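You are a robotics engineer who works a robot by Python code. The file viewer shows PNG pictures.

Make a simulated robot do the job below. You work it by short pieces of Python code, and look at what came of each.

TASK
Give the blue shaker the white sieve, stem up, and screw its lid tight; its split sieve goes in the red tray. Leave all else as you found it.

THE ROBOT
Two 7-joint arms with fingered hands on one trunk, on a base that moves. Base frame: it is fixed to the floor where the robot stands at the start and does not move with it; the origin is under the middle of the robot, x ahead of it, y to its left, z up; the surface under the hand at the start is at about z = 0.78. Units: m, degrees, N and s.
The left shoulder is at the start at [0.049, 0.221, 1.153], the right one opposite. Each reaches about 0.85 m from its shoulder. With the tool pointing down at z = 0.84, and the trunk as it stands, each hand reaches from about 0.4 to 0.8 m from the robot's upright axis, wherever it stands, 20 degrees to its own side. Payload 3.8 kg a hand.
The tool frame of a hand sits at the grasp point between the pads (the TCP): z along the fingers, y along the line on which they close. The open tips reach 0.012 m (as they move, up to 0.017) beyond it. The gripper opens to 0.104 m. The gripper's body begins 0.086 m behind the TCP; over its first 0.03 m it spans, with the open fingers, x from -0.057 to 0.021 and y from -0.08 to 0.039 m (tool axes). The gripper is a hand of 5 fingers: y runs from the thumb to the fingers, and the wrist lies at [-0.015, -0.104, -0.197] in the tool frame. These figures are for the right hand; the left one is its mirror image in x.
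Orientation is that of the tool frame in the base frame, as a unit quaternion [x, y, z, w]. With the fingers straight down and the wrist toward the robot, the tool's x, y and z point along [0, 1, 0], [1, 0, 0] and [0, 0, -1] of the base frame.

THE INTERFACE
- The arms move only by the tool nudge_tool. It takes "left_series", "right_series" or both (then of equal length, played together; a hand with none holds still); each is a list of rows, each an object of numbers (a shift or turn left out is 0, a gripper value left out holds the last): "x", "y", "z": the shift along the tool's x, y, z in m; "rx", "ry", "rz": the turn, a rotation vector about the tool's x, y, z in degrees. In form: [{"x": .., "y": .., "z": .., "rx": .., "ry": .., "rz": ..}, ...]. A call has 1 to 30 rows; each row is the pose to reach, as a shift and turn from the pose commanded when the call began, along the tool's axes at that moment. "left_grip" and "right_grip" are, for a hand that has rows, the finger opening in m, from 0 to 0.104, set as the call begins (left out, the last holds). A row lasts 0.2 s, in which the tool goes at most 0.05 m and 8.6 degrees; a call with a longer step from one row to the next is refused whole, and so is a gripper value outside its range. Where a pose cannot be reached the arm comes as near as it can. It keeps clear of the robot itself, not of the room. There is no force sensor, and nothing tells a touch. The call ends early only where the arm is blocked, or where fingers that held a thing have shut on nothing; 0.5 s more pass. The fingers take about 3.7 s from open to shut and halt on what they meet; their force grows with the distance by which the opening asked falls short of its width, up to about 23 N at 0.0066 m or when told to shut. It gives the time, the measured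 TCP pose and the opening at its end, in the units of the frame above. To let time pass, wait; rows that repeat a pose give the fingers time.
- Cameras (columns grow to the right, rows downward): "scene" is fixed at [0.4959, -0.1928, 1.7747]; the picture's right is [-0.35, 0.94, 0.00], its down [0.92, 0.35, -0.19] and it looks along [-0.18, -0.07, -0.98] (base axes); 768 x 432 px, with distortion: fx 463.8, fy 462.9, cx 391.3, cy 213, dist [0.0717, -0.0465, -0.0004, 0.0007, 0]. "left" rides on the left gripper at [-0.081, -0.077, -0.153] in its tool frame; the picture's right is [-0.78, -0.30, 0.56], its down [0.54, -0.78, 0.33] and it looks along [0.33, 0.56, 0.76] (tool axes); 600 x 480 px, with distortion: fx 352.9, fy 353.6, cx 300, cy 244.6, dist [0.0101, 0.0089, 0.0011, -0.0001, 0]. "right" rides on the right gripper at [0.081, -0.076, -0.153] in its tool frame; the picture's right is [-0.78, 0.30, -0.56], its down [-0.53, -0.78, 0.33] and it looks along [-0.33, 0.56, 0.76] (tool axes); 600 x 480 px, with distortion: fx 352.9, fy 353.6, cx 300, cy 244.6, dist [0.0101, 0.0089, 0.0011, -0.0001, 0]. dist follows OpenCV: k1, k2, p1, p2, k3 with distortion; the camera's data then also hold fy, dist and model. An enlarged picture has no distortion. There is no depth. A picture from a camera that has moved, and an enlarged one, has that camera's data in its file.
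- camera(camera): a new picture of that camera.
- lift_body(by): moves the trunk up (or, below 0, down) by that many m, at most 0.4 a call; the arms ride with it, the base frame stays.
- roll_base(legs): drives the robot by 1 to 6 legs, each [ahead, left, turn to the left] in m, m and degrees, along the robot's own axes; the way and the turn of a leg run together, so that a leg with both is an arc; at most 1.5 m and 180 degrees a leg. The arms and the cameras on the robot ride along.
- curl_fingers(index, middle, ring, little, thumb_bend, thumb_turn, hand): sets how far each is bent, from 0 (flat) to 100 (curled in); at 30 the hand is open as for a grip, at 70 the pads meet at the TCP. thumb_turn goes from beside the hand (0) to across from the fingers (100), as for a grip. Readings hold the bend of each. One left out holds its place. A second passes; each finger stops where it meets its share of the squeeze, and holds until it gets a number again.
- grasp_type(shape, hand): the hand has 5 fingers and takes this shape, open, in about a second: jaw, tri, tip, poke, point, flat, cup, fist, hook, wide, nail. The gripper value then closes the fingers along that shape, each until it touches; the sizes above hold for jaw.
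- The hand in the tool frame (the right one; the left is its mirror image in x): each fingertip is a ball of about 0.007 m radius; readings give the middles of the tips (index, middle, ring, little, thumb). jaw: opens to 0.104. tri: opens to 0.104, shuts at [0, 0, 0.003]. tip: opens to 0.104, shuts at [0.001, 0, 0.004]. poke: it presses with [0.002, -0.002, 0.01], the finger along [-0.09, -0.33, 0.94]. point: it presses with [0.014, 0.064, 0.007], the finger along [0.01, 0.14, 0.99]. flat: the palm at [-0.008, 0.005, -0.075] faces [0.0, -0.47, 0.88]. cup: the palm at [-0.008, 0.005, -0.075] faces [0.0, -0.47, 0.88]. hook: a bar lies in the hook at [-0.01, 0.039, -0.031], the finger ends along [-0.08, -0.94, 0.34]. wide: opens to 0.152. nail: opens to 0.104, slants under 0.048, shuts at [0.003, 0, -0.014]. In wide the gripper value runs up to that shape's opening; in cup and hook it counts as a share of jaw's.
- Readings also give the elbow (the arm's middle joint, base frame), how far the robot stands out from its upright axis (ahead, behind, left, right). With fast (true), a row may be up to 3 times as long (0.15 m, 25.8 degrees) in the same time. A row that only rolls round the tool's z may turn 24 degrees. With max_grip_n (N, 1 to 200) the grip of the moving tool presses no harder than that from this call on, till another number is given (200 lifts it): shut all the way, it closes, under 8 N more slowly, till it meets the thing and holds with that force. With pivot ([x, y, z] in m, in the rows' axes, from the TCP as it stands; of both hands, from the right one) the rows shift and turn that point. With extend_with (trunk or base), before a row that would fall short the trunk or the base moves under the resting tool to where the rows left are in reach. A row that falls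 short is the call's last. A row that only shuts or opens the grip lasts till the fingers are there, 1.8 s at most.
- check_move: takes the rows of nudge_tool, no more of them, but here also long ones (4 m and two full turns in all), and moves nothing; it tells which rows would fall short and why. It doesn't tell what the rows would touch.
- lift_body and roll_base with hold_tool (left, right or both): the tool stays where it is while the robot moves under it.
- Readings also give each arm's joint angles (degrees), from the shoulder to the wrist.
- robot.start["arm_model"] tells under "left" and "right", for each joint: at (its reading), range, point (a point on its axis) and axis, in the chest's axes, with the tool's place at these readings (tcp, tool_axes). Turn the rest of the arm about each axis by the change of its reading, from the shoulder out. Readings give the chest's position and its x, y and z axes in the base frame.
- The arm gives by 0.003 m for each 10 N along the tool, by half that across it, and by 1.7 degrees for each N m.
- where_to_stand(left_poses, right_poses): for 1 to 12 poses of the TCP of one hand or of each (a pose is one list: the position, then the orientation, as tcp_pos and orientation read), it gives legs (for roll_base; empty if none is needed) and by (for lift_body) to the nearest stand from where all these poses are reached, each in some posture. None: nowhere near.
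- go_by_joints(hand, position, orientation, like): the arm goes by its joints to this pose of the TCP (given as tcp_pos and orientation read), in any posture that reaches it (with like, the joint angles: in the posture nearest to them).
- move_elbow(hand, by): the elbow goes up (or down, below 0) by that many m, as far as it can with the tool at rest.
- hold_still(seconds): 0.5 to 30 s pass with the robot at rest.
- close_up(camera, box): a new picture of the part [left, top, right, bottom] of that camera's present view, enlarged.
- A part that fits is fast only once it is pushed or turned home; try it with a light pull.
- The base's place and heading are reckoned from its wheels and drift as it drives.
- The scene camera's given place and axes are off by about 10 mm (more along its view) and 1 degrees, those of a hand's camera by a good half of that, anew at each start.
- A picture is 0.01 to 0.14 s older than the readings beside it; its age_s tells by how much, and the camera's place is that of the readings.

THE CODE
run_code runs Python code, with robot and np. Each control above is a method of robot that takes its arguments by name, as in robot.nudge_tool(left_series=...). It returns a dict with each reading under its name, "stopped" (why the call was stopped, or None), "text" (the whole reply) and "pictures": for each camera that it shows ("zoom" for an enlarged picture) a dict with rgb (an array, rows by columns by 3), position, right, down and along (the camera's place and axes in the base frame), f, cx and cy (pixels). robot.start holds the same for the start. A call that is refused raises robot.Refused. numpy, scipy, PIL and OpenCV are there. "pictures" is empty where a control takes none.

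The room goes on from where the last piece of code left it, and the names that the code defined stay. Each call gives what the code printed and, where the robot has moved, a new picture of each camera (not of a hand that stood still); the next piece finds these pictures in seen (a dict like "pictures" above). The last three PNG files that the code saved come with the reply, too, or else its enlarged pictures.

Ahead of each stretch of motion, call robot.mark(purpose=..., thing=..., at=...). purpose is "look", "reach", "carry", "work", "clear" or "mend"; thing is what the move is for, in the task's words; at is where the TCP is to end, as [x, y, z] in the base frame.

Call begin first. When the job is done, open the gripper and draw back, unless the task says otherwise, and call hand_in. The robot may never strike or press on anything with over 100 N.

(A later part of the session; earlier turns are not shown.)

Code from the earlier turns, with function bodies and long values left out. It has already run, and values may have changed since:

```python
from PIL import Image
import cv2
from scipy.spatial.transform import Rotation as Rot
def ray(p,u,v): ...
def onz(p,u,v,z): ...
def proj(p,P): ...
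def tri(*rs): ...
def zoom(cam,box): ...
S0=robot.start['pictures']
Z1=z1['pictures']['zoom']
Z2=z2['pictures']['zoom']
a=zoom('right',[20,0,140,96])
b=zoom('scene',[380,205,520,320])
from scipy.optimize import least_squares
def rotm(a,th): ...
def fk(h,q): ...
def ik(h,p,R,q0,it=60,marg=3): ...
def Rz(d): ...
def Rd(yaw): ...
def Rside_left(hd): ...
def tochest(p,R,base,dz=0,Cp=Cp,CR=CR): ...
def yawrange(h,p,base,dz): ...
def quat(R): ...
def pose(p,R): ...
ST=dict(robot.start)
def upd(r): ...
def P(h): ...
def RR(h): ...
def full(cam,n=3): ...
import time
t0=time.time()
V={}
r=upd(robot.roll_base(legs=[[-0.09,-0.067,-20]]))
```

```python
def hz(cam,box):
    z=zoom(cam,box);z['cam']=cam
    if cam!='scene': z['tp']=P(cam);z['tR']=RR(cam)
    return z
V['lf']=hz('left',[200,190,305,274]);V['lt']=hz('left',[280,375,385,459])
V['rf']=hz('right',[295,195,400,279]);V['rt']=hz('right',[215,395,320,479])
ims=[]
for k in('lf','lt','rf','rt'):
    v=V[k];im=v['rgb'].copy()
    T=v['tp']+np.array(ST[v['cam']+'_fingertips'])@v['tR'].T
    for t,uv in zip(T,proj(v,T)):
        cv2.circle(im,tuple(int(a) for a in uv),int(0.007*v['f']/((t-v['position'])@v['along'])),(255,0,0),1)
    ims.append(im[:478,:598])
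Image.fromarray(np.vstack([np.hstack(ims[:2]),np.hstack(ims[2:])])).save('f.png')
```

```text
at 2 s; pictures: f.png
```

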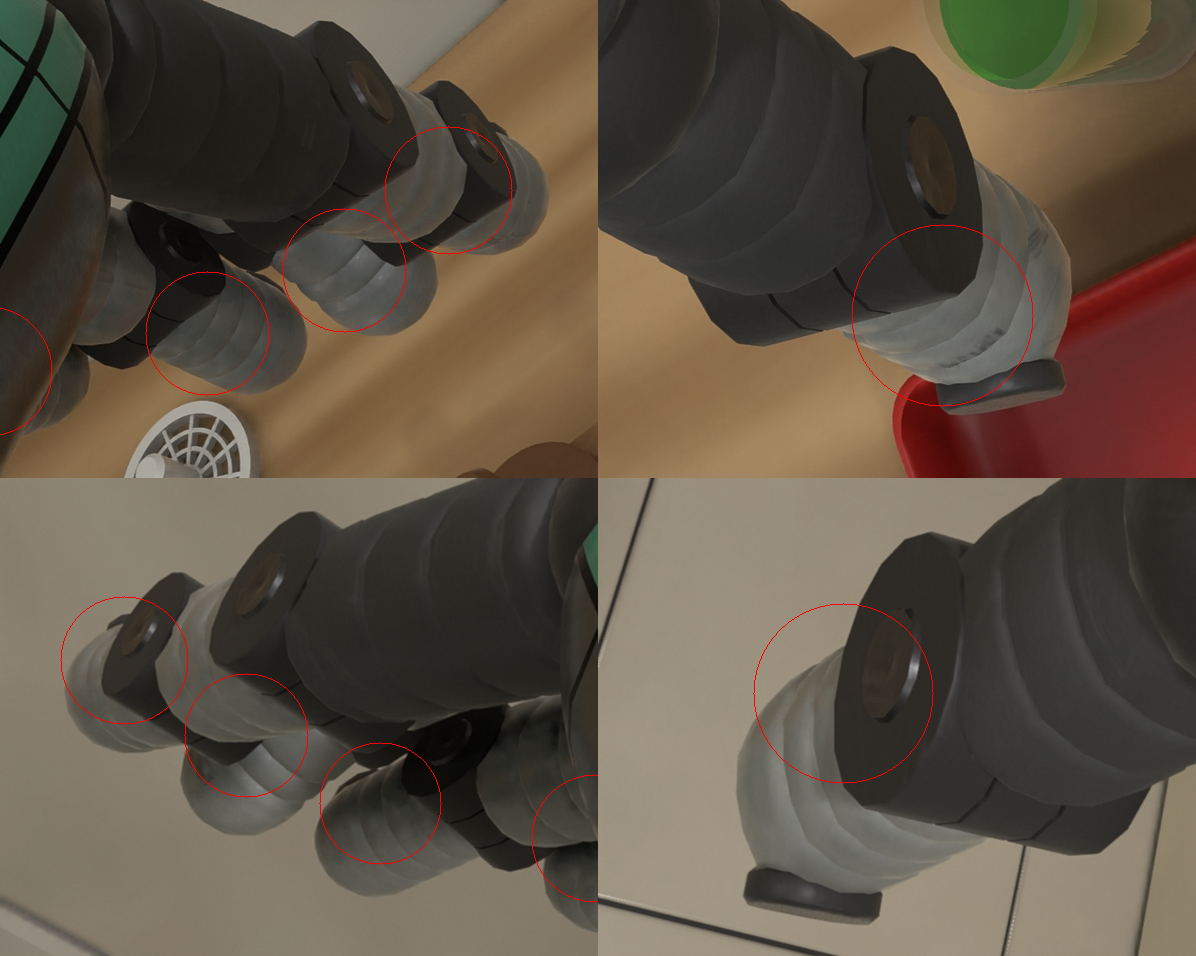

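```python
for k in V: V[k]['st']=0 if k.endswith('0') else 1
OBS={
'bCh':{'scene0':(621.5,421.5),'right0':(246,761),'left1':(1142,534),'right1':(61,263)},
'bBe':{'scene0':(731,527),'right0':(51,528),'left1':(873,652)},
'bKi':{'scene0':(582,681),'right0':(372,367.5),'left1':(747,400)},
'bCo':{'scene0':(472.5,571),'right0':(508,543),'left1':(942,280),'right1':(278,105)},
'tFar':{'scene0':(256,661),'left1':(941,65),'right1':(495,126)},
'tNear':{'scene':(313,93.5),'right1':(157,757)},
'orange':{'scene0':(693,715),'right0':(208,222),'left1':(628,504)},
'brown':{'scene0':(748,755),'right0':(123,136),'left1':(566,553),'left0':(1057,421)},
'yellow':{'scene0':(804,795),'right0':(31,46),'left0':(933,460)},
'purple':{'scene0':(861,837),'left0':(826,493)},
'wbase':{'Z2':(278,245),'Za':(229,30),'left1':(466,548)},
'wtop':{'Z2':(252,214),'left1':(452,545)},
'green':{'scene0':(827,589),'left1':(702,746)},
}
V['scene']=dict(S0['scene'],cam='scene',st=0);V['Z1']=dict(Z1,cam='scene',st=0)
V['Z2']=dict(Z2,cam='left',st=0,tp=V['left0']['tp'],tR=V['left0']['tR'])
V['Za']=dict(a,cam='right',st=0,tp=V['right0']['tp'],tR=V['right0']['tR'])
FT=[]
for k,i,uv in [('lf',0,(485,191)),('lf',1,(375,273)),('lf',2,(245,333)),('lt',4,(385,285)),('rf',0,(128,211)),('rf',1,(243,295)),('rf',2,(377,357)),('rt',4,(228,317))]:
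    v=V[k];FT.append((k,v['tp']+v['tR']@np.array(ST[v['cam']+'_fingertips'][i]),uv,0.0012 if i==4 else 0.0007))
CI={'scene':0,'left':1,'right':2}
CAL=np.zeros(18);DR={0:np.zeros(3)};REF=1
def cv(v,cal=None,dr=None):
    cal=CAL if cal is None else cal;dr=DR if dr is None else dr
    c=cal[6*CI[v['cam']]:][:6];A=np.array([v['right'],v['down'],v['along']]).T
    p=np.array(v['position'])+A@c[:3];A=A@Rot.from_rotvec(c[3:]).as_matrix()
    if v['cam']!='scene' and v.get('st',REF) in dr:
        d=dr[v['st']];B=Rz(np.degrees(d[2]));p=B@p+[d[0],d[1],0];A=B@A
    return dict(v,position=p,right=A[:,0],down=A[:,1],along=A[:,2])
LEVEL=[['bCh','bBe','bKi','bCo'],['tFar','tNear'],['orange','brown','yellow','purple']]
def bundle(verbose=True):
    global CAL,DR,PT
    names=list(OBS);sts=list(DR)
    x0=np.r_[CAL,np.ravel([DR[s] for s in sts]),np.ravel([tri(*[ray(cv(V[k]),*uv) for k,uv in OBS[n].items()])[0] for n in names])]
    o=18+3*len(sts)
    used={k for n in names for k in OBS[n]}|{f[0] for f in FT}
    def f(x,rep=False):
        cal=x[:18];dr={s:x[18+3*i:21+3*i] for i,s in enumerate(sts)};pts=dict(zip(names,x[o:].reshape(-1,3)))
        W={k:cv(V[k],cal,dr) for k in used}
        r=[cal/np.array([.007,.007,.012,.012,.012,.012]+[.004,.004,.006,.007,.007,.007]*2)]+[dr[s]/[.003,.003,.006] for s in sts]
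        for n in names:
            for k,uv in OBS[n].items():
                e=(proj(W[k],pts[n])[0]-uv)/W[k]['f']/0.002;r.append(e)
                if rep and np.abs(e).max()>1.5: print(n,k,e)
        for k,p,uv,s in FT:
            e=(proj(W[k],p)[0]-uv)/W[k]['f']*np.linalg.norm(p-W[k]['position'])/s;r.append(e)
            if rep and np.abs(e).max()>1.5: print('ft',k,e)
        for g in LEVEL:
            z=np.array([pts[n][2] for n in g]);r.append((z-z.mean())/0.0007)
        return np.concatenate(r)
    s=least_squares(f,x0,loss='soft_l1',x_scale=0.01);x=s.x
    CAL=x[:18];DR={s_:x[18+3*i:21+3*i] for i,s_ in enumerate(sts)};PT=dict(zip(names,x[o:].reshape(-1,3)))
    f(x,True)
    sd=np.sqrt(np.diag(np.linalg.inv(s.jac.T@s.jac)))[o:].reshape(-1,3)
    if verbose:
        print(s.cost,CAL.reshape(3,6),DR)
        for n,d in zip(names,sd): print(n,PT[n],d)
bundle()
z=cv(V['Z1']);zt=PT['tFar'][2]
print('base front',onz(z,381,343,zt),onz(z,318,302,zt),onz(z,444,298,zt))
for h in (0.88,0.9,0.92,0.94):
    c=onz(z,374,177,h);rad=np.linalg.norm(onz(z,271,177,h)-onz(z,477,177,h))/2
    print(h,c,rad,[np.linalg.norm(onz(cv(V['left1']),*uv,h)-c) for uv in[(1125,880),(1140,828),(1180,800),(1140,945)]])
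```

```text
14.999357997705957 [[ 0.0057 -0.0027 -0.0034 -0.0016  0.0046 -0.0041]
 [-0.0049 -0.0012 -0.0048 -0.0046  0.0066 -0.0054]
 [ 0.0001 -0.0017  0.0061  0.0098  0.0031  0.0055]] {0: array([0.0016, 0.0046, 0.0084])}
bCh [ 0.371  -0.4094  0.8191] [0.0024 0.0016 0.0044]
bBe [ 0.4319 -0.264   0.8189] [0.0027 0.0018 0.0044]
bKi [ 0.629  -0.3454  0.819 ] [0.0042 0.0019 0.0044]
bCo [ 0.5683 -0.4914  0.8191] [0.0039 0.0022 0.0044]
tFar [ 0.7388 -0.6831  0.769 ] [0.0063 0.0041 0.0063]
tNear [ 0.1088 -0.5249  0.7691] [0.0018 0.0023 0.0063]
orange [ 0.6126 -0.2265  0.8719] [0.0038 0.002  0.0039]
brown [ 0.6276 -0.1656  0.8719] [0.0037 0.0022 0.0039]
yellow [ 0.6429 -0.1039  0.8718] [0.0038 0.0025 0.0039]
purple [ 0.6586 -0.0425  0.8719] [0.004  0.0029 0.004 ]
wbase [ 0.8126 -0.0554  0.7698] [0.0063 0.0038 0.0065]
wtop [ 0.8091 -0.0549  0.7935] [0.0061 0.0036 0.0065]
green [ 0.4581 -0.1488  0.8525] [0.0031 0.0025 0.0061]
base front [ 0.2749 -0.2816  0.769 ] [ 0.2672 -0.3158  0.769 ] [ 0.2445 -0.262   0.769 ]
0.88 [ 0.2335 -0.2995  0.88  ] 0.04296159277512385 [np.float64(0.05510013395069488), np.float64(0.054321394619476354), np.float64(0.05122766794316079), np.float64(0.05541042842729663)]
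0.9 [ 0.2393 -0.297   0.9   ] 0.042005371634150336 [np.float64(0.049327309666526875), np.float64(0.04892955696016722), np.float64(0.04671811069844048), np.float64(0.04984447433266585)]
0.92 [ 0.245  -0.2945  0.92  ] 0.04104915049317688 [np.float64(0.043555148645608235), np.float64(0.04358615692950941), np.float64(0.042343855927052254), np.float64(0.04431027189491301)]
0.94 [ 0.2508 -0.2921  0.94  ] 0.0400929293522034 [np.float64(0.03778395486440379), np.float64(0.038311467057547954), np.float64(0.0381514713413833), np.float64(0.03882140260475579)]
at 2 s; pictures: none, as the robot has not moved
```

```python
from scipy.spatial.transform import Slerp
from scipy.interpolate import PchipInterpolator
CMD={}
def sync(*hs):
    for h in hs or('left','right'): CMD[h]=(P(h),RR(h))
sync()
def row(h,p,R):
    p0,R0=CMD[h];d=R0.T@(np.array(p)-p0);rv=Rot.from_matrix(R0.T@R).as_rotvec(degrees=True)
    return dict(zip(('x','y','z','rx','ry','rz'),map(float,[*d,*rv])))
def path(h,wps,n=None,ds=0.035,da=7.0):
    W=[CMD[h]]+[(np.array(p,float),R) for p,R in wps]
    seg=[max(np.linalg.norm(b[0]-a[0])/ds,np.degrees(Rot.from_matrix(a[1].T@b[1]).magnitude())/da,1e-3) for a,b in zip(W,W[1:])]
    T=np.r_[0,np.cumsum(seg)]
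    n=n or max(1,int(np.ceil(T[-1]*1.1)))
    u=np.linspace(0,1,n+1)[1:];u=u-0.1*np.sin(2*np.pi*u)/(2*np.pi);t=np.clip(u*T[-1],0,T[-1])
    ps=PchipInterpolator(T,np.array([w[0] for w in W]))(t);Rs=Slerp(T,Rot.from_matrix(np.array([w[1] for w in W])))(t).as_matrix()
    return list(zip(ps,Rs))
def check(**ps):
    r=robot.check_move(**{h+'_series':[row(h,*w) for w in ps[h]] for h in ps});print(r['text']);return r
def yaw(R): return np.degrees(np.arctan2(R[1,1],R[0,1]))
def show(h):
    e=Rot.from_matrix(RR(h)@CMD[h][1].T).as_rotvec(degrees=True)
    print(h,'pos',P(h),'err mm',((P(h)-CMD[h][0])*1000).round(1),'rot err',e.round(2),'yaw',round(yaw(RR(h)),1),'w',ST[h+'_width'],'\n  q',ST[h+'_joint angles'],'elbow',ST[h+'_elbow'],'\n  bend',ST[h+'_bend'],'tips',ST[h+'_fingertips'])
def go(left=None,right=None,**kw):
    ps={h:p for h,p in(('left',left),('right',right)) if p is not None}
    r=upd(robot.nudge_tool(**{h+'_series':[row(h,*w) for w in ps[h]] for h in ps},**kw))
    for h in ps: CMD[h]=ps[h][-1]
    print('t',r['t'],'stopped',r['stopped'],'chest',ST['chest position'],[l for l in r['text'].split('\n') if l.split(':')[0] not in r])
    for h in ps: show(h)
    return r
SH=np.array([0.248,-0.293])
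RL=Rside_left(-110)
pre=np.r_[SH,0.862]-0.085*RL[:,2]
pl=path('left',[(pre+[0.03,0.02,0.10],Slerp([0,1],Rot.from_matrix([CMD['left'][1],RL]))(0.75).as_matrix()),(pre,RL)]);print(len(pl))
check(left=pl)
for y0 in(-60,-90,-120):
    print(y0)
    check(right=[([*SH,1.03],Rd(y0)),([*SH,0.945],Rd(y0))]+[([*SH,0.945],Rd(y)) for y in range(y0+20,y0+341,20)])
```

```text
15
every row is in reach
left fingertips at the last pose, as now bent (base frame): [[0.331, -0.236, 0.867], [0.332, -0.238, 0.85], [0.334, -0.234, 0.833], [0.338, -0.215, 0.818], [0.222, -0.195, 0.861]]
-60
right hand would fall short: row 14, 15, 16, 17 (row 14: the arm would meet the other arm; short by 0.0 m and 49.0 degrees; another posture of the arm reaches the last pose; with extend_with the robot looks for a place from which the rows are in reach)
right fingertips at the last pose, as now bent (base frame): [[0.263, -0.349, 0.943], [0.247, -0.353, 0.942], [0.23, -0.356, 0.946], [0.215, -0.357, 0.965], [0.237, -0.235, 0.944]]
-90
right hand would fall short: row 15, 16, 17, 18 (row 15: the arm would meet the other arm; short by 0.001 m and 61.0 degrees; another posture of the arm reaches the last pose; with extend_with the robot looks for a place from which the rows are in reach)
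right fingertips at the last pose, as now bent (base frame): [[0.233, -0.35, 0.943], [0.217, -0.345, 0.942], [0.201, -0.339, 0.946], [0.187, -0.332, 0.965], [0.267, -0.238, 0.944]]
-120
right hand would fall short: row 17, 18, 19 (row 17: the arm would meet the other arm; short by 0.001 m and 50.0 degrees; the last pose is in reach with the trunk moved by 0.05 m; with extend_with the robot looks for a place from which the rows are in reach)
right fingertips at the last pose, as now bent (base frame): [[0.207, -0.335, 0.943], [0.195, -0.323, 0.942], [0.184, -0.31, 0.946], [0.176, -0.297, 0.965], [0.292, -0.255, 0.944]]
at 2 s; pictures: scene
```

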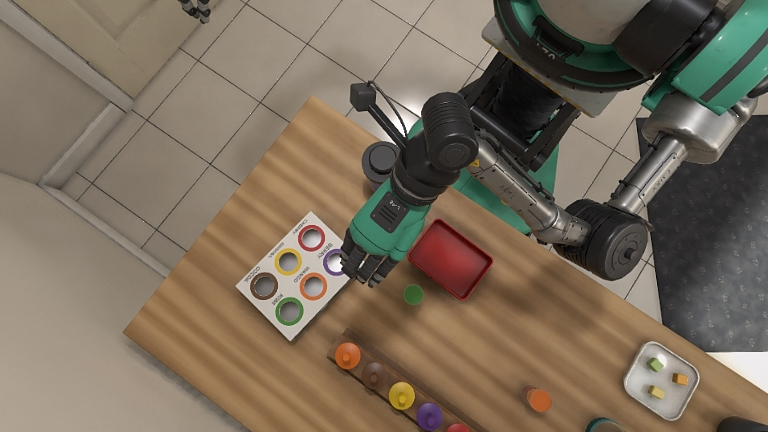

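```python
robot.mark(purpose='reach',thing='blue shaker',at=[float(v) for v in pre])
r=go(left=pl)
V['left2']=dict(full('left',2),st=1)
Image.fromarray(V['left2']['rgb']).save('l2.png')
```

```text
t 5.6 stopped None chest [-0.0914, -0.0527, 1.1579] []
left pos [ 0.277  -0.2132  0.8619] err mm [-0.1 -0.1 -0.1] rot err [ 0.41 -0.31 -0.15] yaw -20.1 w 0.1039 
  q [-5.4, 21.4, -22.7, 110.5, 104.3, -25.8, -0.9] elbow [0.0193, 0.2468, 0.8787] 
  bend [30.0, 30.0, 30.0, 30.0, 30.0, 97.0] tips [[-0.0054, 0.0579, 0.0025], [0.0108, 0.0588, 0.0041], [0.0277, 0.0595, -0.0003], [0.042, 0.0571, -0.0192], [-0.0005, -0.059, 0.0026]]
at 6 s; pictures: scene, left, l2.png
```

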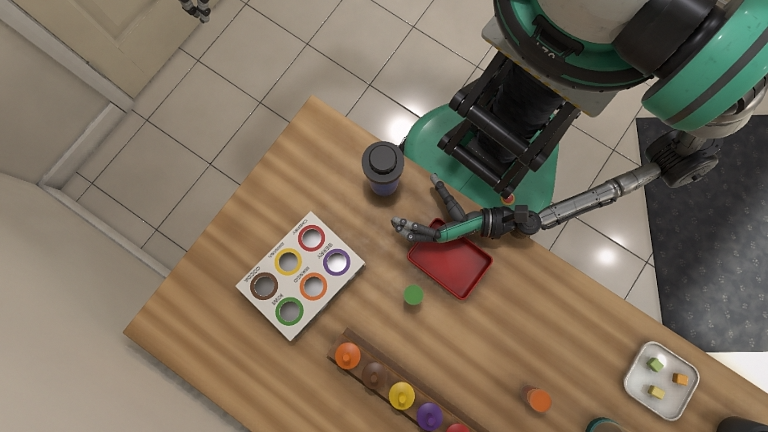

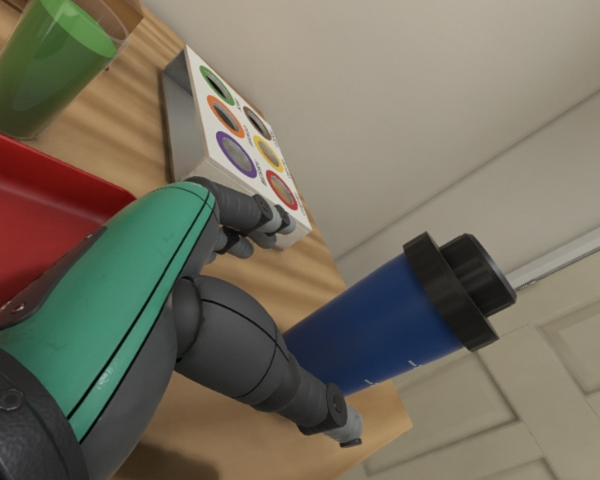

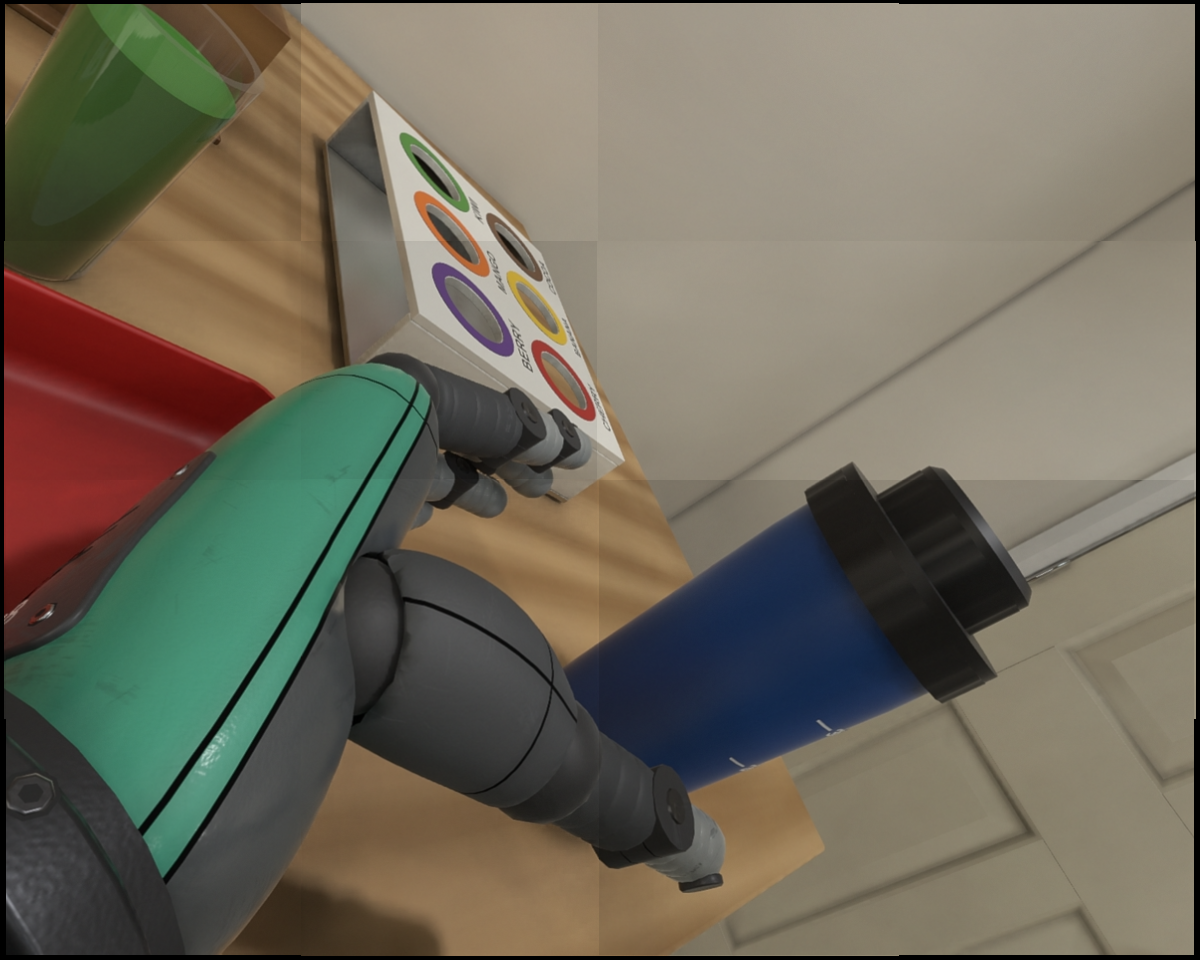

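```python
OBS['bCh']['left2']=(624,459);OBS['bBe']['left2']=(417,313);OBS['bKi']['left2']=(373,91);OBS['tNear']['left2']=(825,850)
OBS['bChLow']={'left2':(562,502),'right1':(65,303)};LEVEL[1].append('bChLow')
bundle()
v=cv(V['left2']);z=cv(V['Z1'])
def mid(v,a,b):
    o,d1=ray(v,*a);_,d2=ray(v,*b);d=d1+d2;return (o,d/np.linalg.norm(d)),np.arccos(d1@d2)/2
for n,a_,b_,s in [('lidtop',(853,461),(998,677),(374,177)),('knobtop',(931,465),(1030,603),(373,161))]:
    m,an=mid(v,a_,b_);p,e=tri(m,ray(z,*s));print(n,p,e,np.sin(an)*np.linalg.norm(p-m[0]))
ax=(np.r_[p[:2],0],np.array([0,0,1.]))
for n,a_,b_ in [('lidbot',(805,491),(940,702)),('knobflat',(946,470),(1031,590)),('body',(809,505),(927,692)),('body',(640,614),(748,770))]:
    m,an=mid(v,a_,b_);p,e=tri(m,ax);print(n,p,e,np.sin(an)*np.linalg.norm(p-m[0]))
for y0 in(-90,-120):
    print(y0)
    check(right=[([*SH,1.03],Rd(y0)),([*SH,0.945],Rd(y0))]+[([*SH,0.945],Rd(y)) for y in range(y0+20,y0+341,20)])
```

```text
19.19662790845677 [[ 0.0043 -0.0028 -0.0011  0.0012  0.0054 -0.0033]
 [-0.0045 -0.0007 -0.0068 -0.0019  0.0054 -0.007 ]
 [ 0.0003 -0.0007  0.0052  0.0152  0.0022  0.0088]] {0: array([0.    , 0.0027, 0.0083])}
bCh [ 0.3696 -0.409   0.8273] [0.0013 0.0011 0.001 ]
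bBe [ 0.4296 -0.2655  0.8267] [0.0012 0.0011 0.0009]
bKi [ 0.6244 -0.3457  0.8268] [0.0022 0.0011 0.0011]
bCo [ 0.5644 -0.4898  0.8271] [0.0021 0.0014 0.0011]
tFar [ 0.7319 -0.6783  0.78  ] [0.0032 0.0021 0.0014]
tNear [ 0.1099 -0.5229  0.7799] [0.0012 0.0017 0.0012]
orange [ 0.6087 -0.2282  0.8782] [0.002  0.0011 0.0018]
brown [ 0.6238 -0.1677  0.8782] [0.0018 0.0011 0.0017]
yellow [ 0.639  -0.1066  0.8782] [0.0019 0.0013 0.0018]
purple [ 0.6546 -0.046   0.8783] [0.0021 0.0015 0.0019]
wbase [ 0.806  -0.059   0.7794] [0.0036 0.0021 0.0034]
wtop [ 0.8042 -0.0582  0.8003] [0.0043 0.002  0.005 ]
green [ 0.4559 -0.1512  0.8583] [0.002  0.0018 0.0048]
bChLow [ 0.371  -0.4094  0.7806] [0.0013 0.0015 0.0011]
lidtop [ 0.2472 -0.2941  0.9353] [np.float64(0.00014781556092846915), np.float64(0.0001478155609285391)] 0.0403430489300334
knobtop [ 0.2473 -0.2942  0.9553] [np.float64(4.2349195173500095e-06), np.float64(4.234919517498162e-06)] 0.025758059517161782
lidbot [ 0.2473 -0.2942  0.9161] [np.float64(8.905555300285482e-05), np.float64(8.905555300281109e-05)] 0.04004294396223549
knobflat [ 0.2472 -0.2942  0.9579] [np.float64(0.00015363471792560323), np.float64(0.0001536347179255208)] 0.02225060349222584
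body [ 0.2471 -0.2942  0.9145] [np.float64(0.0002509886258224107), np.float64(0.00025098862582247344)] 0.03552640323014699
body [ 0.2468 -0.2942  0.8421] [np.float64(0.0005003008582515506), np.float64(0.0005003008582515774)] 0.03372151188796923
-90
right hand would fall short: row 15, 16, 17 (row 15: joint 3, 7 at its end (1 is at the shoulder); short by 0.002 m and 47.0 degrees; another posture of the arm reaches the last pose; with extend_with the robot looks for a place from which the rows are in reach)
right fingertips at the last pose, as now bent (base frame): [[0.233, -0.35, 0.943], [0.217, -0.345, 0.942], [0.201, -0.339, 0.946], [0.187, -0.332, 0.965], [0.267, -0.238, 0.944]]
-120
right hand would fall short: row 17, 18, 19 (row 17: joint 3, 7 at its end (1 is at the shoulder); short by 0.002 m and 37.0 degrees; another posture of the arm reaches the last pose; with extend_with the robot looks for a place from which the rows are in reach)
right fingertips at the last pose, as now bent (base frame): [[0.207, -0.335, 0.943], [0.195, -0.323, 0.942], [0.184, -0.31, 0.946], [0.176, -0.297, 0.965], [0.292, -0.255, 0.944]]
at 6 s; pictures: scene
```

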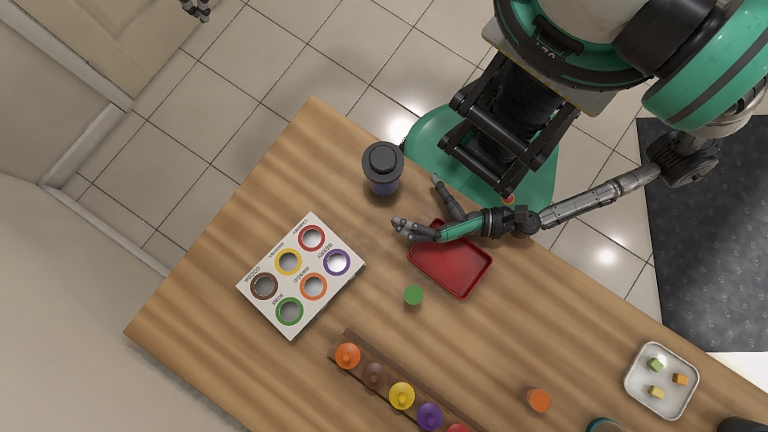

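```python
SH=np.array([0.2472,-0.2942])
def L(p): return [float(v) for v in p]
robot.mark(purpose='reach',thing='blue shaker and its lid',at=[*L(SH),0.99])
r=upd(robot.grasp_type(shape='tri',hand='right'));print(r['right_bend'],r['right_fingertips'])
KO=np.array([-0.0015,0,0])   # knob axis in the right tool frame
def knobpose(y,z,c=None):
    c=SH if c is None else c
    return (np.r_[c,z]-Rd(y)@KO,Rd(y))
pr=path('right',[([0.22,-0.36,1.06],Rd(-85)),knobpose(-115,0.99)]);print(len(pr))
HOLD=(np.r_[SH,0.873],RL)
pl=path('left',[HOLD],n=len(pr))
c=check(left=pl,right=pr)
if 'every row is in reach' in c['text']:
    r=go(left=pl,right=pr,left_grip=0.088,right_grip=0.074)
```

```text
[31.0, 30.0, 93.0, 91.0, 30.0, 97.0] [[0.0079, 0.0579, 0.0034], [-0.0091, 0.0587, 0.0044], [-0.0253, -0.0064, -0.0523], [-0.0364, -0.0085, -0.0539], [0.0003, -0.0589, 0.002]]
15
right hand would fall short: row 13, 14, 15 (row 13: joint 2, 6 at its end (1 is at the shoulder); short by 0.008 m and 2.0 degrees; another posture of the arm reaches the last pose; with extend_with the robot looks for a place from which the rows are in reach)
left fingertips at the last pose, as now bent (base frame): [[0.301, -0.317, 0.878], [0.302, -0.319, 0.861], [0.304, -0.315, 0.844], [0.308, -0.296, 0.829], [0.192, -0.276, 0.872]]
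right fingertips at the last pose, as now bent (base frame): [[0.231, -0.351, 0.988], [0.215, -0.345, 0.987], [0.228, -0.278, 1.043], [0.219, -0.272, 1.046], [0.273, -0.242, 0.989]]
at 6 s; pictures: scene
```

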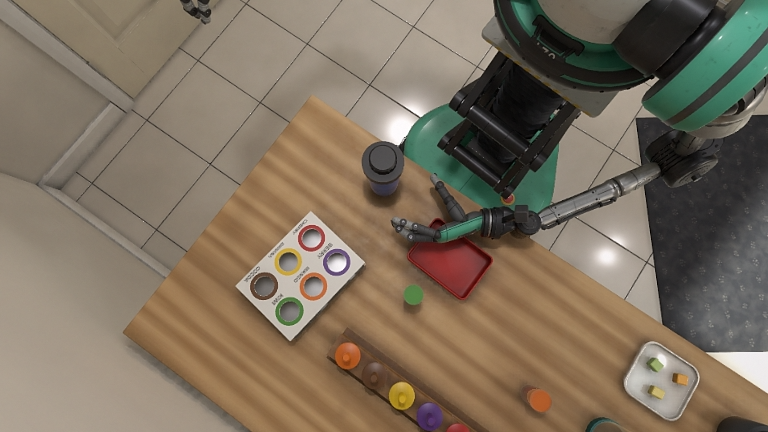

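```python
def chest_now(p,R):
    c=np.array(ST['chest position']);C=np.array(ST['chest axes']).T
    return C.T@(np.array(p)-c),C.T@R
q=np.array(ST['right_joint angles'])
for y in list(range(-20,-121,-20))+list(range(-100,201,20)):
    q,e=ik('right',*chest_now(*knobpose(y,0.955)),q,100,1);print(y,q.round(0),round(e,4))
for y0 in(-60,-80,-100):
    pr=path('right',[([0.22,-0.36,1.05],Rd(-20+(y0+20)*0.75)),knobpose(y0,0.985)],n=10)
    check(right=pr+[knobpose(y,0.955) for y in range(y0,181,20)])
```

```text
-20 [ 76.  54. -69. 139.  47. -95.  77.] 0.0003
-40 [ 109.   47. -101.  136.   59.  -95.  109.] 0.0002
-60 [ 122.   36. -112.  130.   73.  -97.  132.] 0.0003
-80 [ 129.   27. -118.  122.   88.  -97.  148.] 0.0001
-100 [ 134.   18. -125.  114.  104.  -94.  161.] 0.0002
-120 [ 143.    7. -137.  106.  125.  -86.  166.] 0.0002
-100 [ 139.   14. -130.  114.  108.  -89.  159.] 0.0001
-80 [ 133.   24. -122.  122.   91.  -92.  148.] 0.0001
-60 [ 129.   33. -118.  130.   76.  -91.  133.] 0.0001
-40 [ 124.   44. -114.  136.   64.  -86.  114.] 0.0001
-20 [ 118.   55. -110.  139.   58.  -77.   91.] 0.0001
0 [ 114.   63. -106.  139.   60.  -64.   65.] 0.0001
20 [ 110.   68. -103.  136.   72.  -54.   35.] 0.0
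40 [ 107.   69. -100.  130.   91.  -50.    1.] 0.0
60 [102.  66. -95. 122. 108. -55. -29.] 0.0
80 [ 97.  60. -90. 113. 118. -66. -53.] 0.0
100 [ 93.  53. -85. 105. 123. -79. -71.] 0.0
120 [ 93.  46. -85.  98. 124. -91. -87.] 0.0
140 [ 101.   39.  -95.   93.  128.  -97. -105.] 0.0001
160 [ 112.   32. -108.   90.  132. -101. -124.] 0.0001
180 [ 118.   25. -117.   90.  132. -103. -142.] 0.0001
200 [ 120.   22. -118.   93.  125. -105. -157.] 0.0001
right hand would fall short: row 23 (row 23: joint 3, 7 at its end (1 is at the shoulder); short by 0.002 m and 36.0 degrees; another posture of the arm reaches the last pose; with extend_with the robot looks for a place from which the rows are in reach)
right fingertips at the last pose, as now bent (base frame): [[0.188, -0.304, 0.953], [0.187, -0.287, 0.952], [0.253, -0.271, 1.008], [0.255, -0.26, 1.011], [0.305, -0.296, 0.954]]
right hand would fall short: row 24 (row 24: joint 3, 7 at its end (1 is at the shoulder); short by 0.002 m and 36.0 degrees; another posture of the arm reaches the last pose; with extend_with the robot looks for a place from which the rows are in reach)
right fingertips at the last pose, as now bent (base frame): [[0.188, -0.304, 0.953], [0.187, -0.287, 0.952], [0.253, -0.271, 1.008], [0.255, -0.26, 1.011], [0.305, -0.296, 0.954]]
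right hand would fall short: row 25 (row 25: joint 3, 7 at its end (1 is at the shoulder); short by 0.003 m and 36.0 degrees; another posture of the arm reaches the last pose; with extend_with the robot looks for a place from which the rows are in reach)
right fingertips at the last pose, as now bent (base frame): [[0.188, -0.304, 0.953], [0.187, -0.287, 0.952], [0.253, -0.271, 1.008], [0.255, -0.26, 1.011], [0.305, -0.296, 0.954]]
at 6 s; pictures: scene
```

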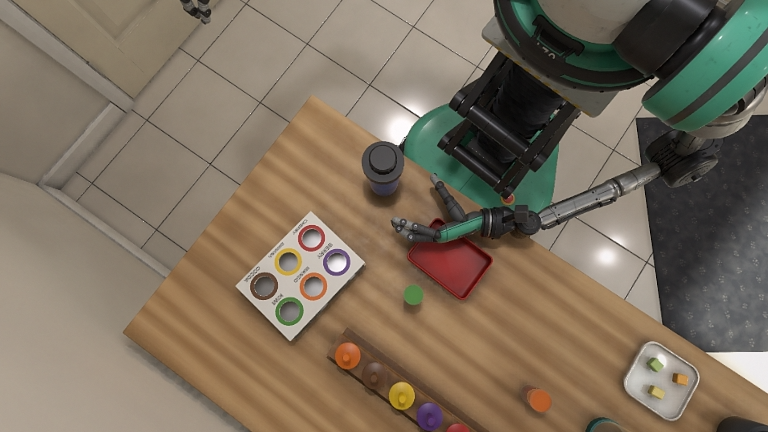

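```python
KO=np.array([-0.0005,0,0])
pr=path('right',[([0.22,-0.36,1.05],Rd(-65)),knobpose(-80,0.985)]);print(len(pr))
pl=path('left',[HOLD],n=len(pr))
c=check(left=pl,right=pr)
if 'every row is in reach' in c['text']:
    r=go(left=pl,right=pr,left_grip=0.088,right_grip=0.074)
def circ(c,z,r,n=90):
    a=np.linspace(0,2*np.pi,n,endpoint=False);return np.c_[c[0]+r*np.cos(a),c[1]+r*np.sin(a),np.full(n,z)]
CUR=1
def around(cam,p,rad):
    b=dict(robot.camera(camera=cam)['pictures'][cam],cam=cam,st=CUR);u,v=proj(cv(b),p)[0]
    W,H=(768,432) if cam=='scene' else (600,480)
    h=min(H/2,max(H/12,rad*b['f']/((np.array(p)-b['position'])@b['along'])));w=h*W/H
    u=np.clip(u,w,W-w);v=np.clip(v,h,H-h)
    return dict(hz(cam,[u-w,v-h,u+w,v+h]),st=CUR)
def draw(v,*cs):
    im=v['rgb'].copy();w=cv(v)
    for c in cs:
        for uv in proj(w,c):
            if np.abs(uv).max()<5000: cv2.circle(im,tuple(int(round(a)) for a in uv),1,(255,255,0),-1)
    return im
def save(name,*ims):
    H=max(i.shape[0] for i in ims)
    Image.fromarray(np.hstack([np.pad(i,((0,H-i.shape[0]),(0,0),(0,0))) for i in ims])).save(name)
def lidc(c,dz=0): return circ(c,0.9353+dz,0.0403),circ(c,0.958+dz,0.0225),circ(c,0.916+dz,0.0403)
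V['r3']=around('right',[*SH,0.945],0.06);V['l3']=around('left',[*SH,0.945],0.06)
save('o.png',draw(V['r3'],*lidc(SH)),draw(V['l3'],*lidc(SH)))
```

```text
12
every row is in reach
left fingertips at the last pose, as now bent (base frame): [[0.301, -0.317, 0.878], [0.302, -0.319, 0.861], [0.304, -0.315, 0.844], [0.308, -0.296, 0.829], [0.192, -0.276, 0.872]]
right fingertips at the last pose, as now bent (base frame): [[0.265, -0.35, 0.983], [0.248, -0.354, 0.982], [0.221, -0.292, 1.038], [0.21, -0.292, 1.041], [0.237, -0.236, 0.984]]
t 9.6 stopped None chest [-0.0909, -0.0526, 1.1579] []
left pos [ 0.2471 -0.2952  0.8715] err mm [-0.1 -1.  -1.5] rot err [-0.22 -0.25 -0.1 ] yaw -20.1 w 0.0879 
  q [3.0, 16.5, -36.7, 107.1, 88.9, -14.6, 11.7] elbow [0.0431, 0.2022, 0.8657] 
  bend [36.0, 36.0, 36.0, 37.0, 36.0, 98.0] tips [[-0.0056, 0.0507, 0.004], [0.0115, 0.0516, 0.0041], [0.0262, 0.052, 0.0001], [0.0435, 0.0509, -0.0155], [-0.0003, -0.0522, 0.0033]]
right pos [ 0.2467 -0.2934  0.9866] err mm [-1.   0.7  1.6] rot err [-0.2  -0.36  0.1 ] yaw -79.9 w 0.0731 
  q [112.0, 33.1, -97.7, 122.7, 79.6, -115.1, 145.0] elbow [0.0661, -0.4859, 1.2131] 
  bend [41.0, 42.0, 95.0, 96.0, 42.0, 99.0] tips [[0.0085, 0.0435, 0.0035], [-0.0077, 0.0433, 0.0038], [-0.0255, -0.0066, -0.0542], [-0.0373, -0.0078, -0.0616], [0.0, -0.0452, 0.0031]]
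at 10 s; pictures: scene, right, left, o.png
```

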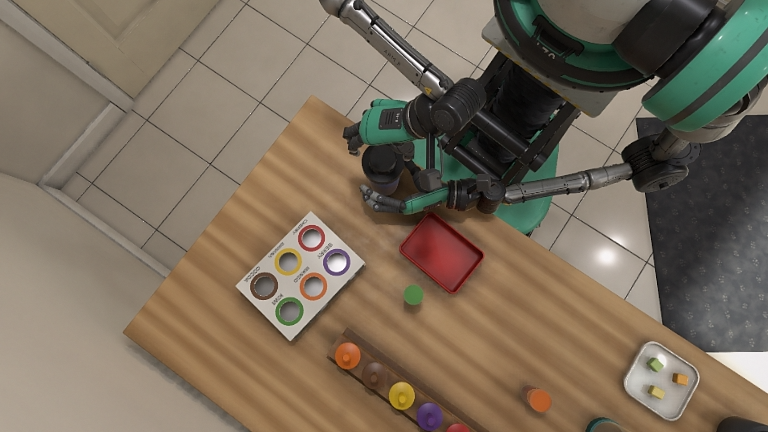

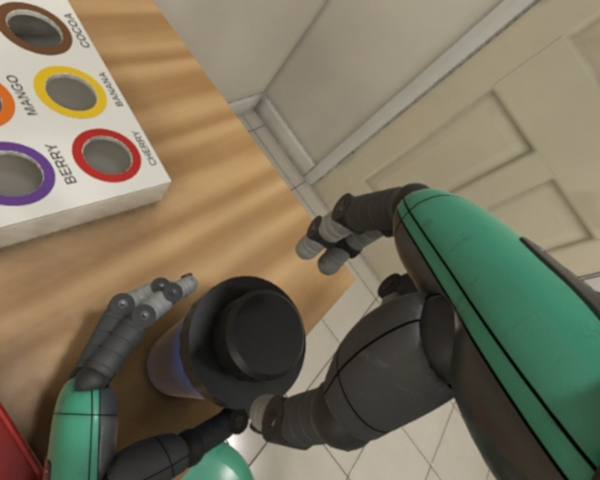

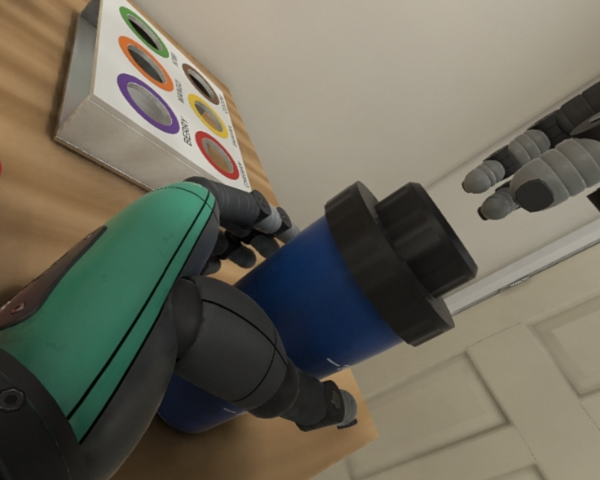

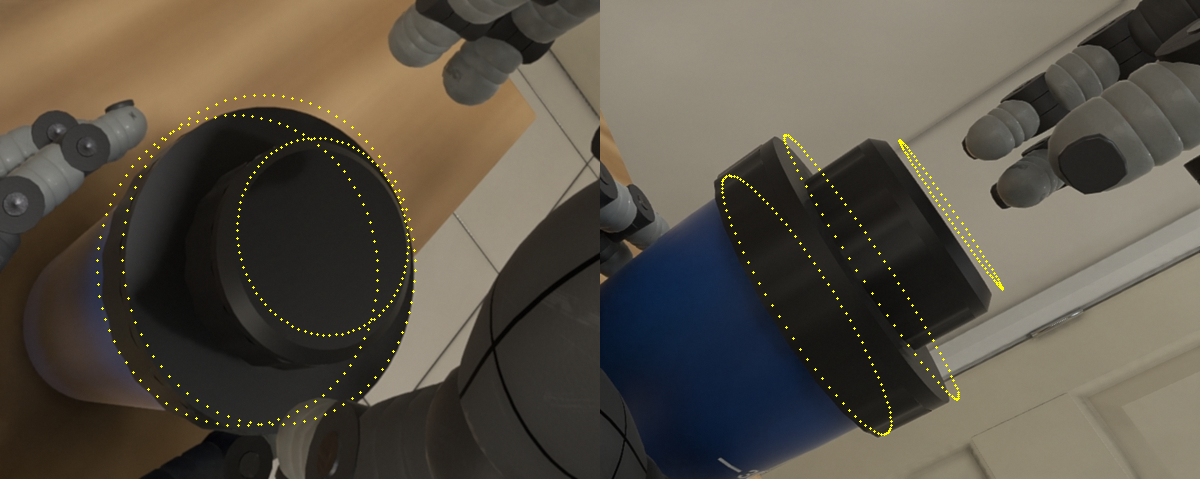

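```python
V['s3']=dict(hz('scene',[380,175,560,300]),st=1)
V['right3']=dict(full('right',2),st=1);V['left3']=dict(full('left',2),st=1)
save('a.png',V['s3']['rgb'],b['rgb']);save('r3.png',V['right3']['rgb']);save('l3.png',V['left3']['rgb'])
V['Zb']=dict(b,cam='scene',st=0)
print('tray rim corner',tri(ray(cv(V['Zb']),227,197),ray(cv(V['left2']),258,380),ray(cv(V['left1']),857,800)))
```

```text
tray rim corner (array([ 0.3856, -0.1873,  0.8083]), [np.float64(0.0011232600639367307), np.float64(0.004299307353518483), np.float64(0.004865062390105935)])
at 10 s; pictures: a.png, r3.png, l3.png
```

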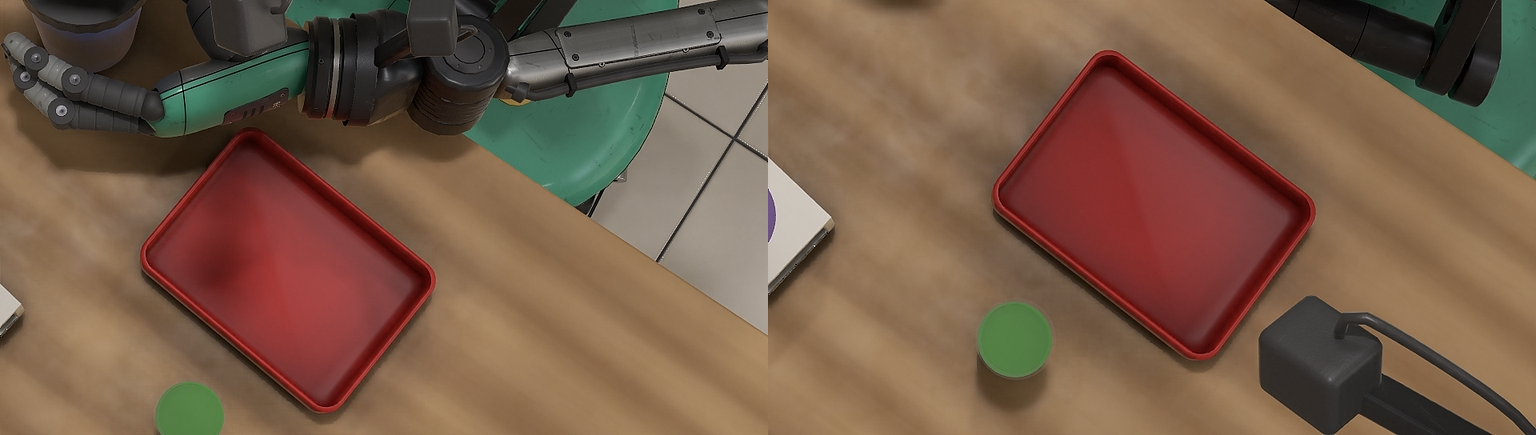

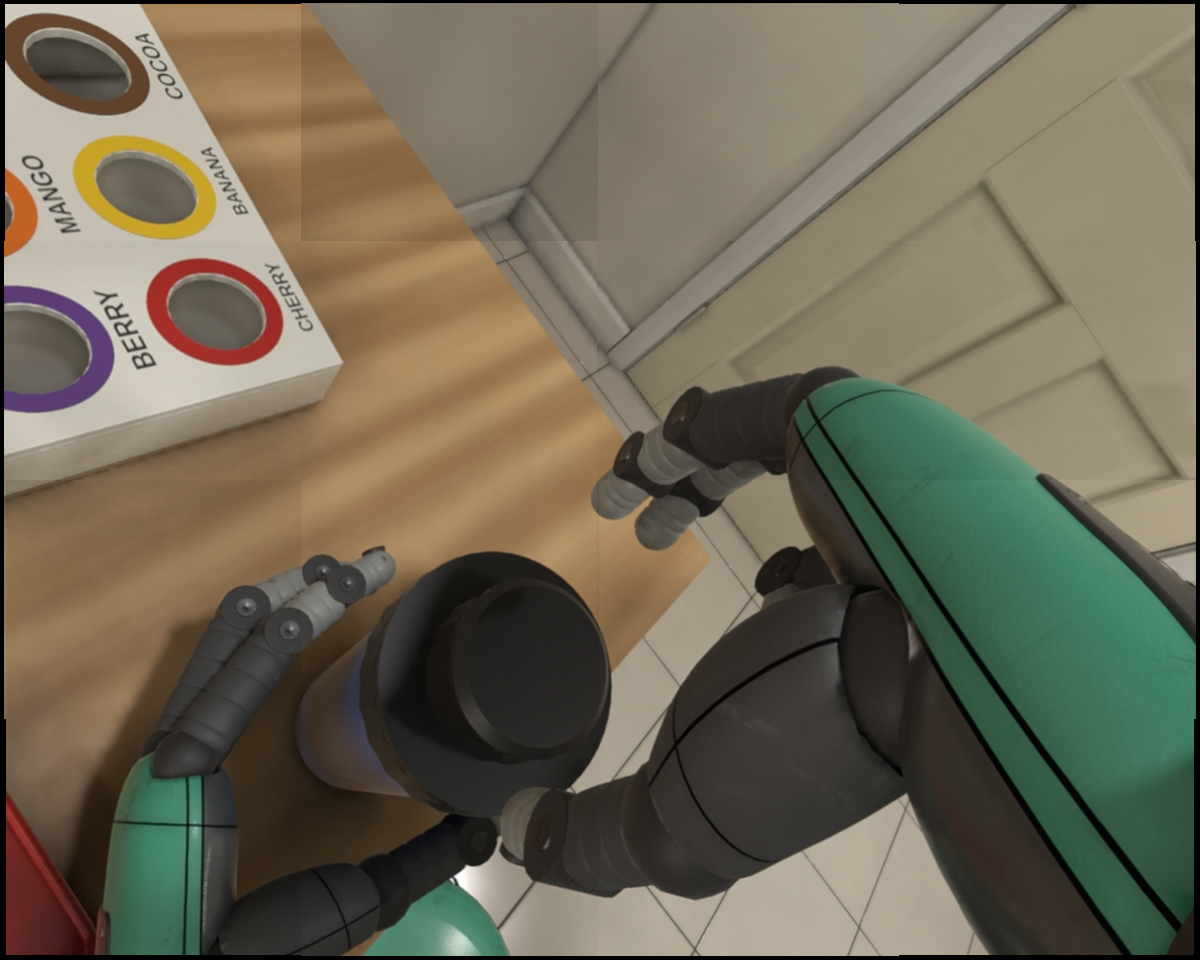

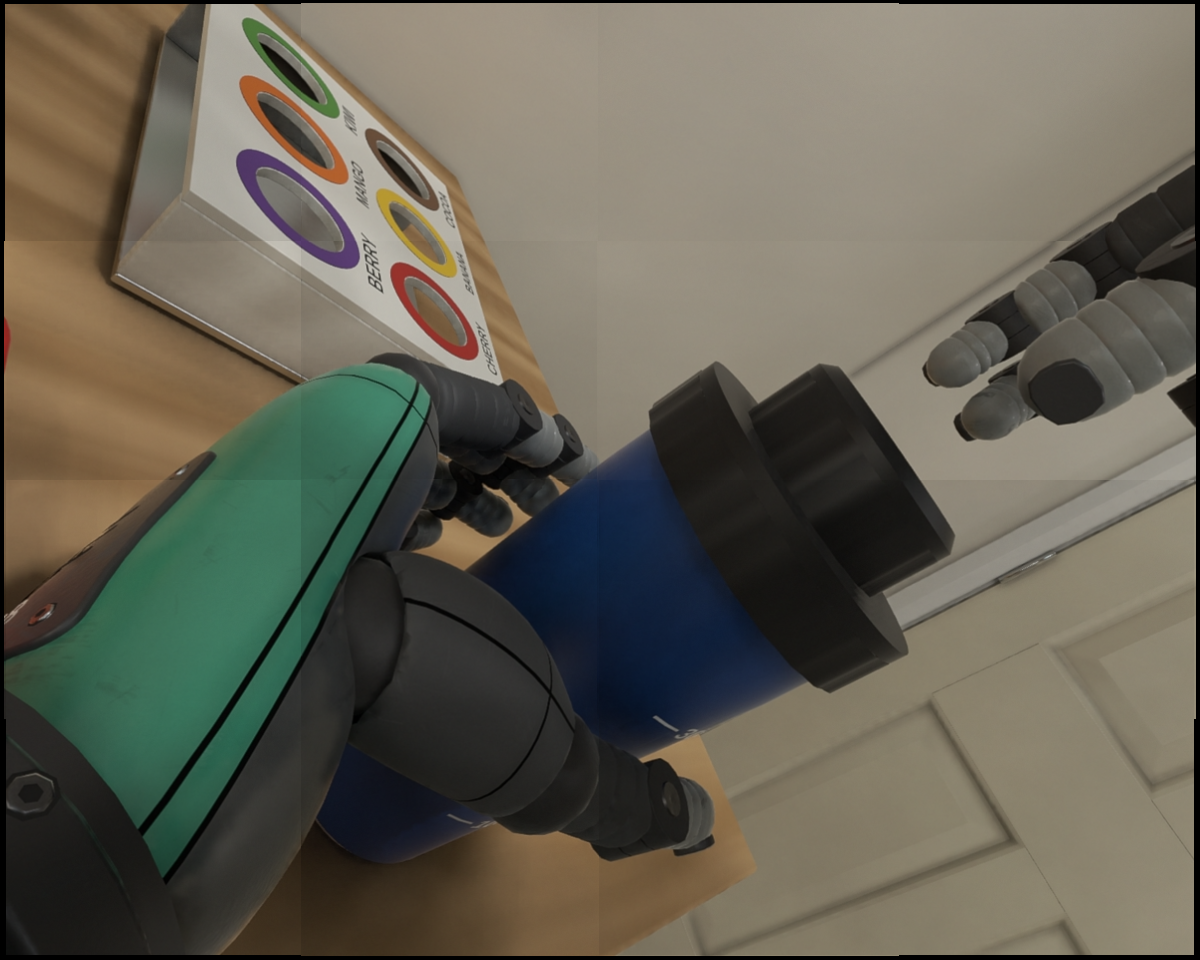

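```python
def tips(h): return P(h)+np.array(ST[h+'_fingertips'])@RR(h).T
def midpx(k,a_,b_):
    m,_=mid(V[k],a_,b_);return tuple(proj(V[k],m[0]+m[1])[0])
OBS['bCh']['right3']=(343,363);OBS['bChLow']['right3']=(323,400);OBS['tNear']['right3']=(710,559);OBS['tNear']['left3']=(757,871);OBS['bBe']['left3']=(190,192)
OBS['bBeLow']={'left3':(111,277),'left1':(889,661)};LEVEL[1].append('bBeLow')
OBS['lidtop']={'Z1':(374,177),'left2':midpx('left2',(853,461),(998,677)),'left3':midpx('left3',(715,361),(907,653)),'right3':midpx('right3',(492,551),(490,816))}
OBS['knobtop']={'Z1':(373,161),'left2':midpx('left2',(931,465),(1030,603)),'left3':midpx('left3',(820,363),(951,555))}
del OBS['lidtop']['right3']
OBS['knobflat']={'Z1':(373,158),'left2':midpx('left2',(946,470),(1031,590)),'left3':midpx('left3',(838,367),(954,534)),'right3':(537,667)}
T=tips('right')
FT+=[('left3',T[0],(953,364),0.0012),('left3',T[1],(986,414),0.0012),('right3',T[0],(613,498),0.0007),('right3',T[1],(657,527),0.0007)]
bundle()
save('o.png',draw(V['r3'],*lidc(PT['lidtop'],PT['lidtop'][2]-0.9353)),draw(V['l3'],*lidc(PT['lidtop'],PT['lidtop'][2]-0.9353)))
```

```text
bCh right3 [-1.5383  0.1121]
bBe left2 [-2.0275  0.0239]
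bBe left3 [ 3.1458 -0.2229]
tFar right1 [-0.0565 -1.6672]
tNear scene [-1.6697  0.704 ]
tNear left3 [ 2.9256 -0.7973]
bChLow right1 [1.6033 0.9173]
bChLow right3 [-4.7568  1.3576]
bBeLow left1 [-1.6616 -0.4891]
lidtop left2 [-4.8903  0.8359]
knobtop left2 [-4.4014  1.4859]
knobflat left2 [-4.3088  0.596 ]
ft lf [-1.8497  0.7793]
ft lt [-1.9572 -1.2696]
ft rf [-0.3495  1.8375]
ft rf [1.525  1.3447]
ft rt [ 1.5535 -1.3885]
ft right3 [ 0.2297 -1.595 ]
58.81024952234355 [[ 0.0073 -0.0017  0.0022  0.0018  0.0052  0.0008]
 [-0.0025 -0.0014 -0.0079 -0.0056  0.0009 -0.0026]
 [ 0.0001 -0.0023  0.0032  0.0104 -0.0009  0.0087]] {0: array([0.0011, 0.0032, 0.0075])}
bCh [ 0.368  -0.4069  0.8281] [0.0008 0.0007 0.0009]
bBe [ 0.4284 -0.2632  0.8274] [0.0009 0.0009 0.001 ]
bKi [ 0.6222 -0.3442  0.8279] [0.0015 0.0009 0.001 ]
bCo [ 0.5621 -0.4877  0.8279] [0.0015 0.001  0.0011]
tFar [ 0.7288 -0.6753  0.7799] [0.0024 0.0016 0.0012]
tNear [ 0.1088 -0.5201  0.7784] [0.0009 0.0013 0.0011]
orange [ 0.6071 -0.2269  0.8797] [0.0015 0.001  0.0017]
brown [ 0.6223 -0.1665  0.8796] [0.0013 0.0011 0.0016]
yellow [ 0.6375 -0.1057  0.8797] [0.0014 0.0012 0.0016]
purple [ 0.6534 -0.0455  0.8797] [0.0017 0.0014 0.0017]
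wbase [ 0.805  -0.0576  0.7795] [0.0031 0.0021 0.0035]
wtop [ 0.8005 -0.0574  0.8043] [0.0038 0.002  0.0047]
green [ 0.4554 -0.1493  0.8577] [0.0016 0.0017 0.0045]
bChLow [ 0.3695 -0.4081  0.7813] [0.001  0.0015 0.0012]
bBeLow [ 0.4307 -0.2628  0.7805] [0.0012 0.001  0.0012]
lidtop [ 0.2468 -0.2903  0.9339] [0.0006 0.0022 0.0008]
knobtop [ 0.2467 -0.2909  0.9538] [0.0006 0.0022 0.0007]
knobflat [ 0.2467 -0.2901  0.9566] [0.0004 0.0008 0.0006]
at 10 s; pictures: o.png
```

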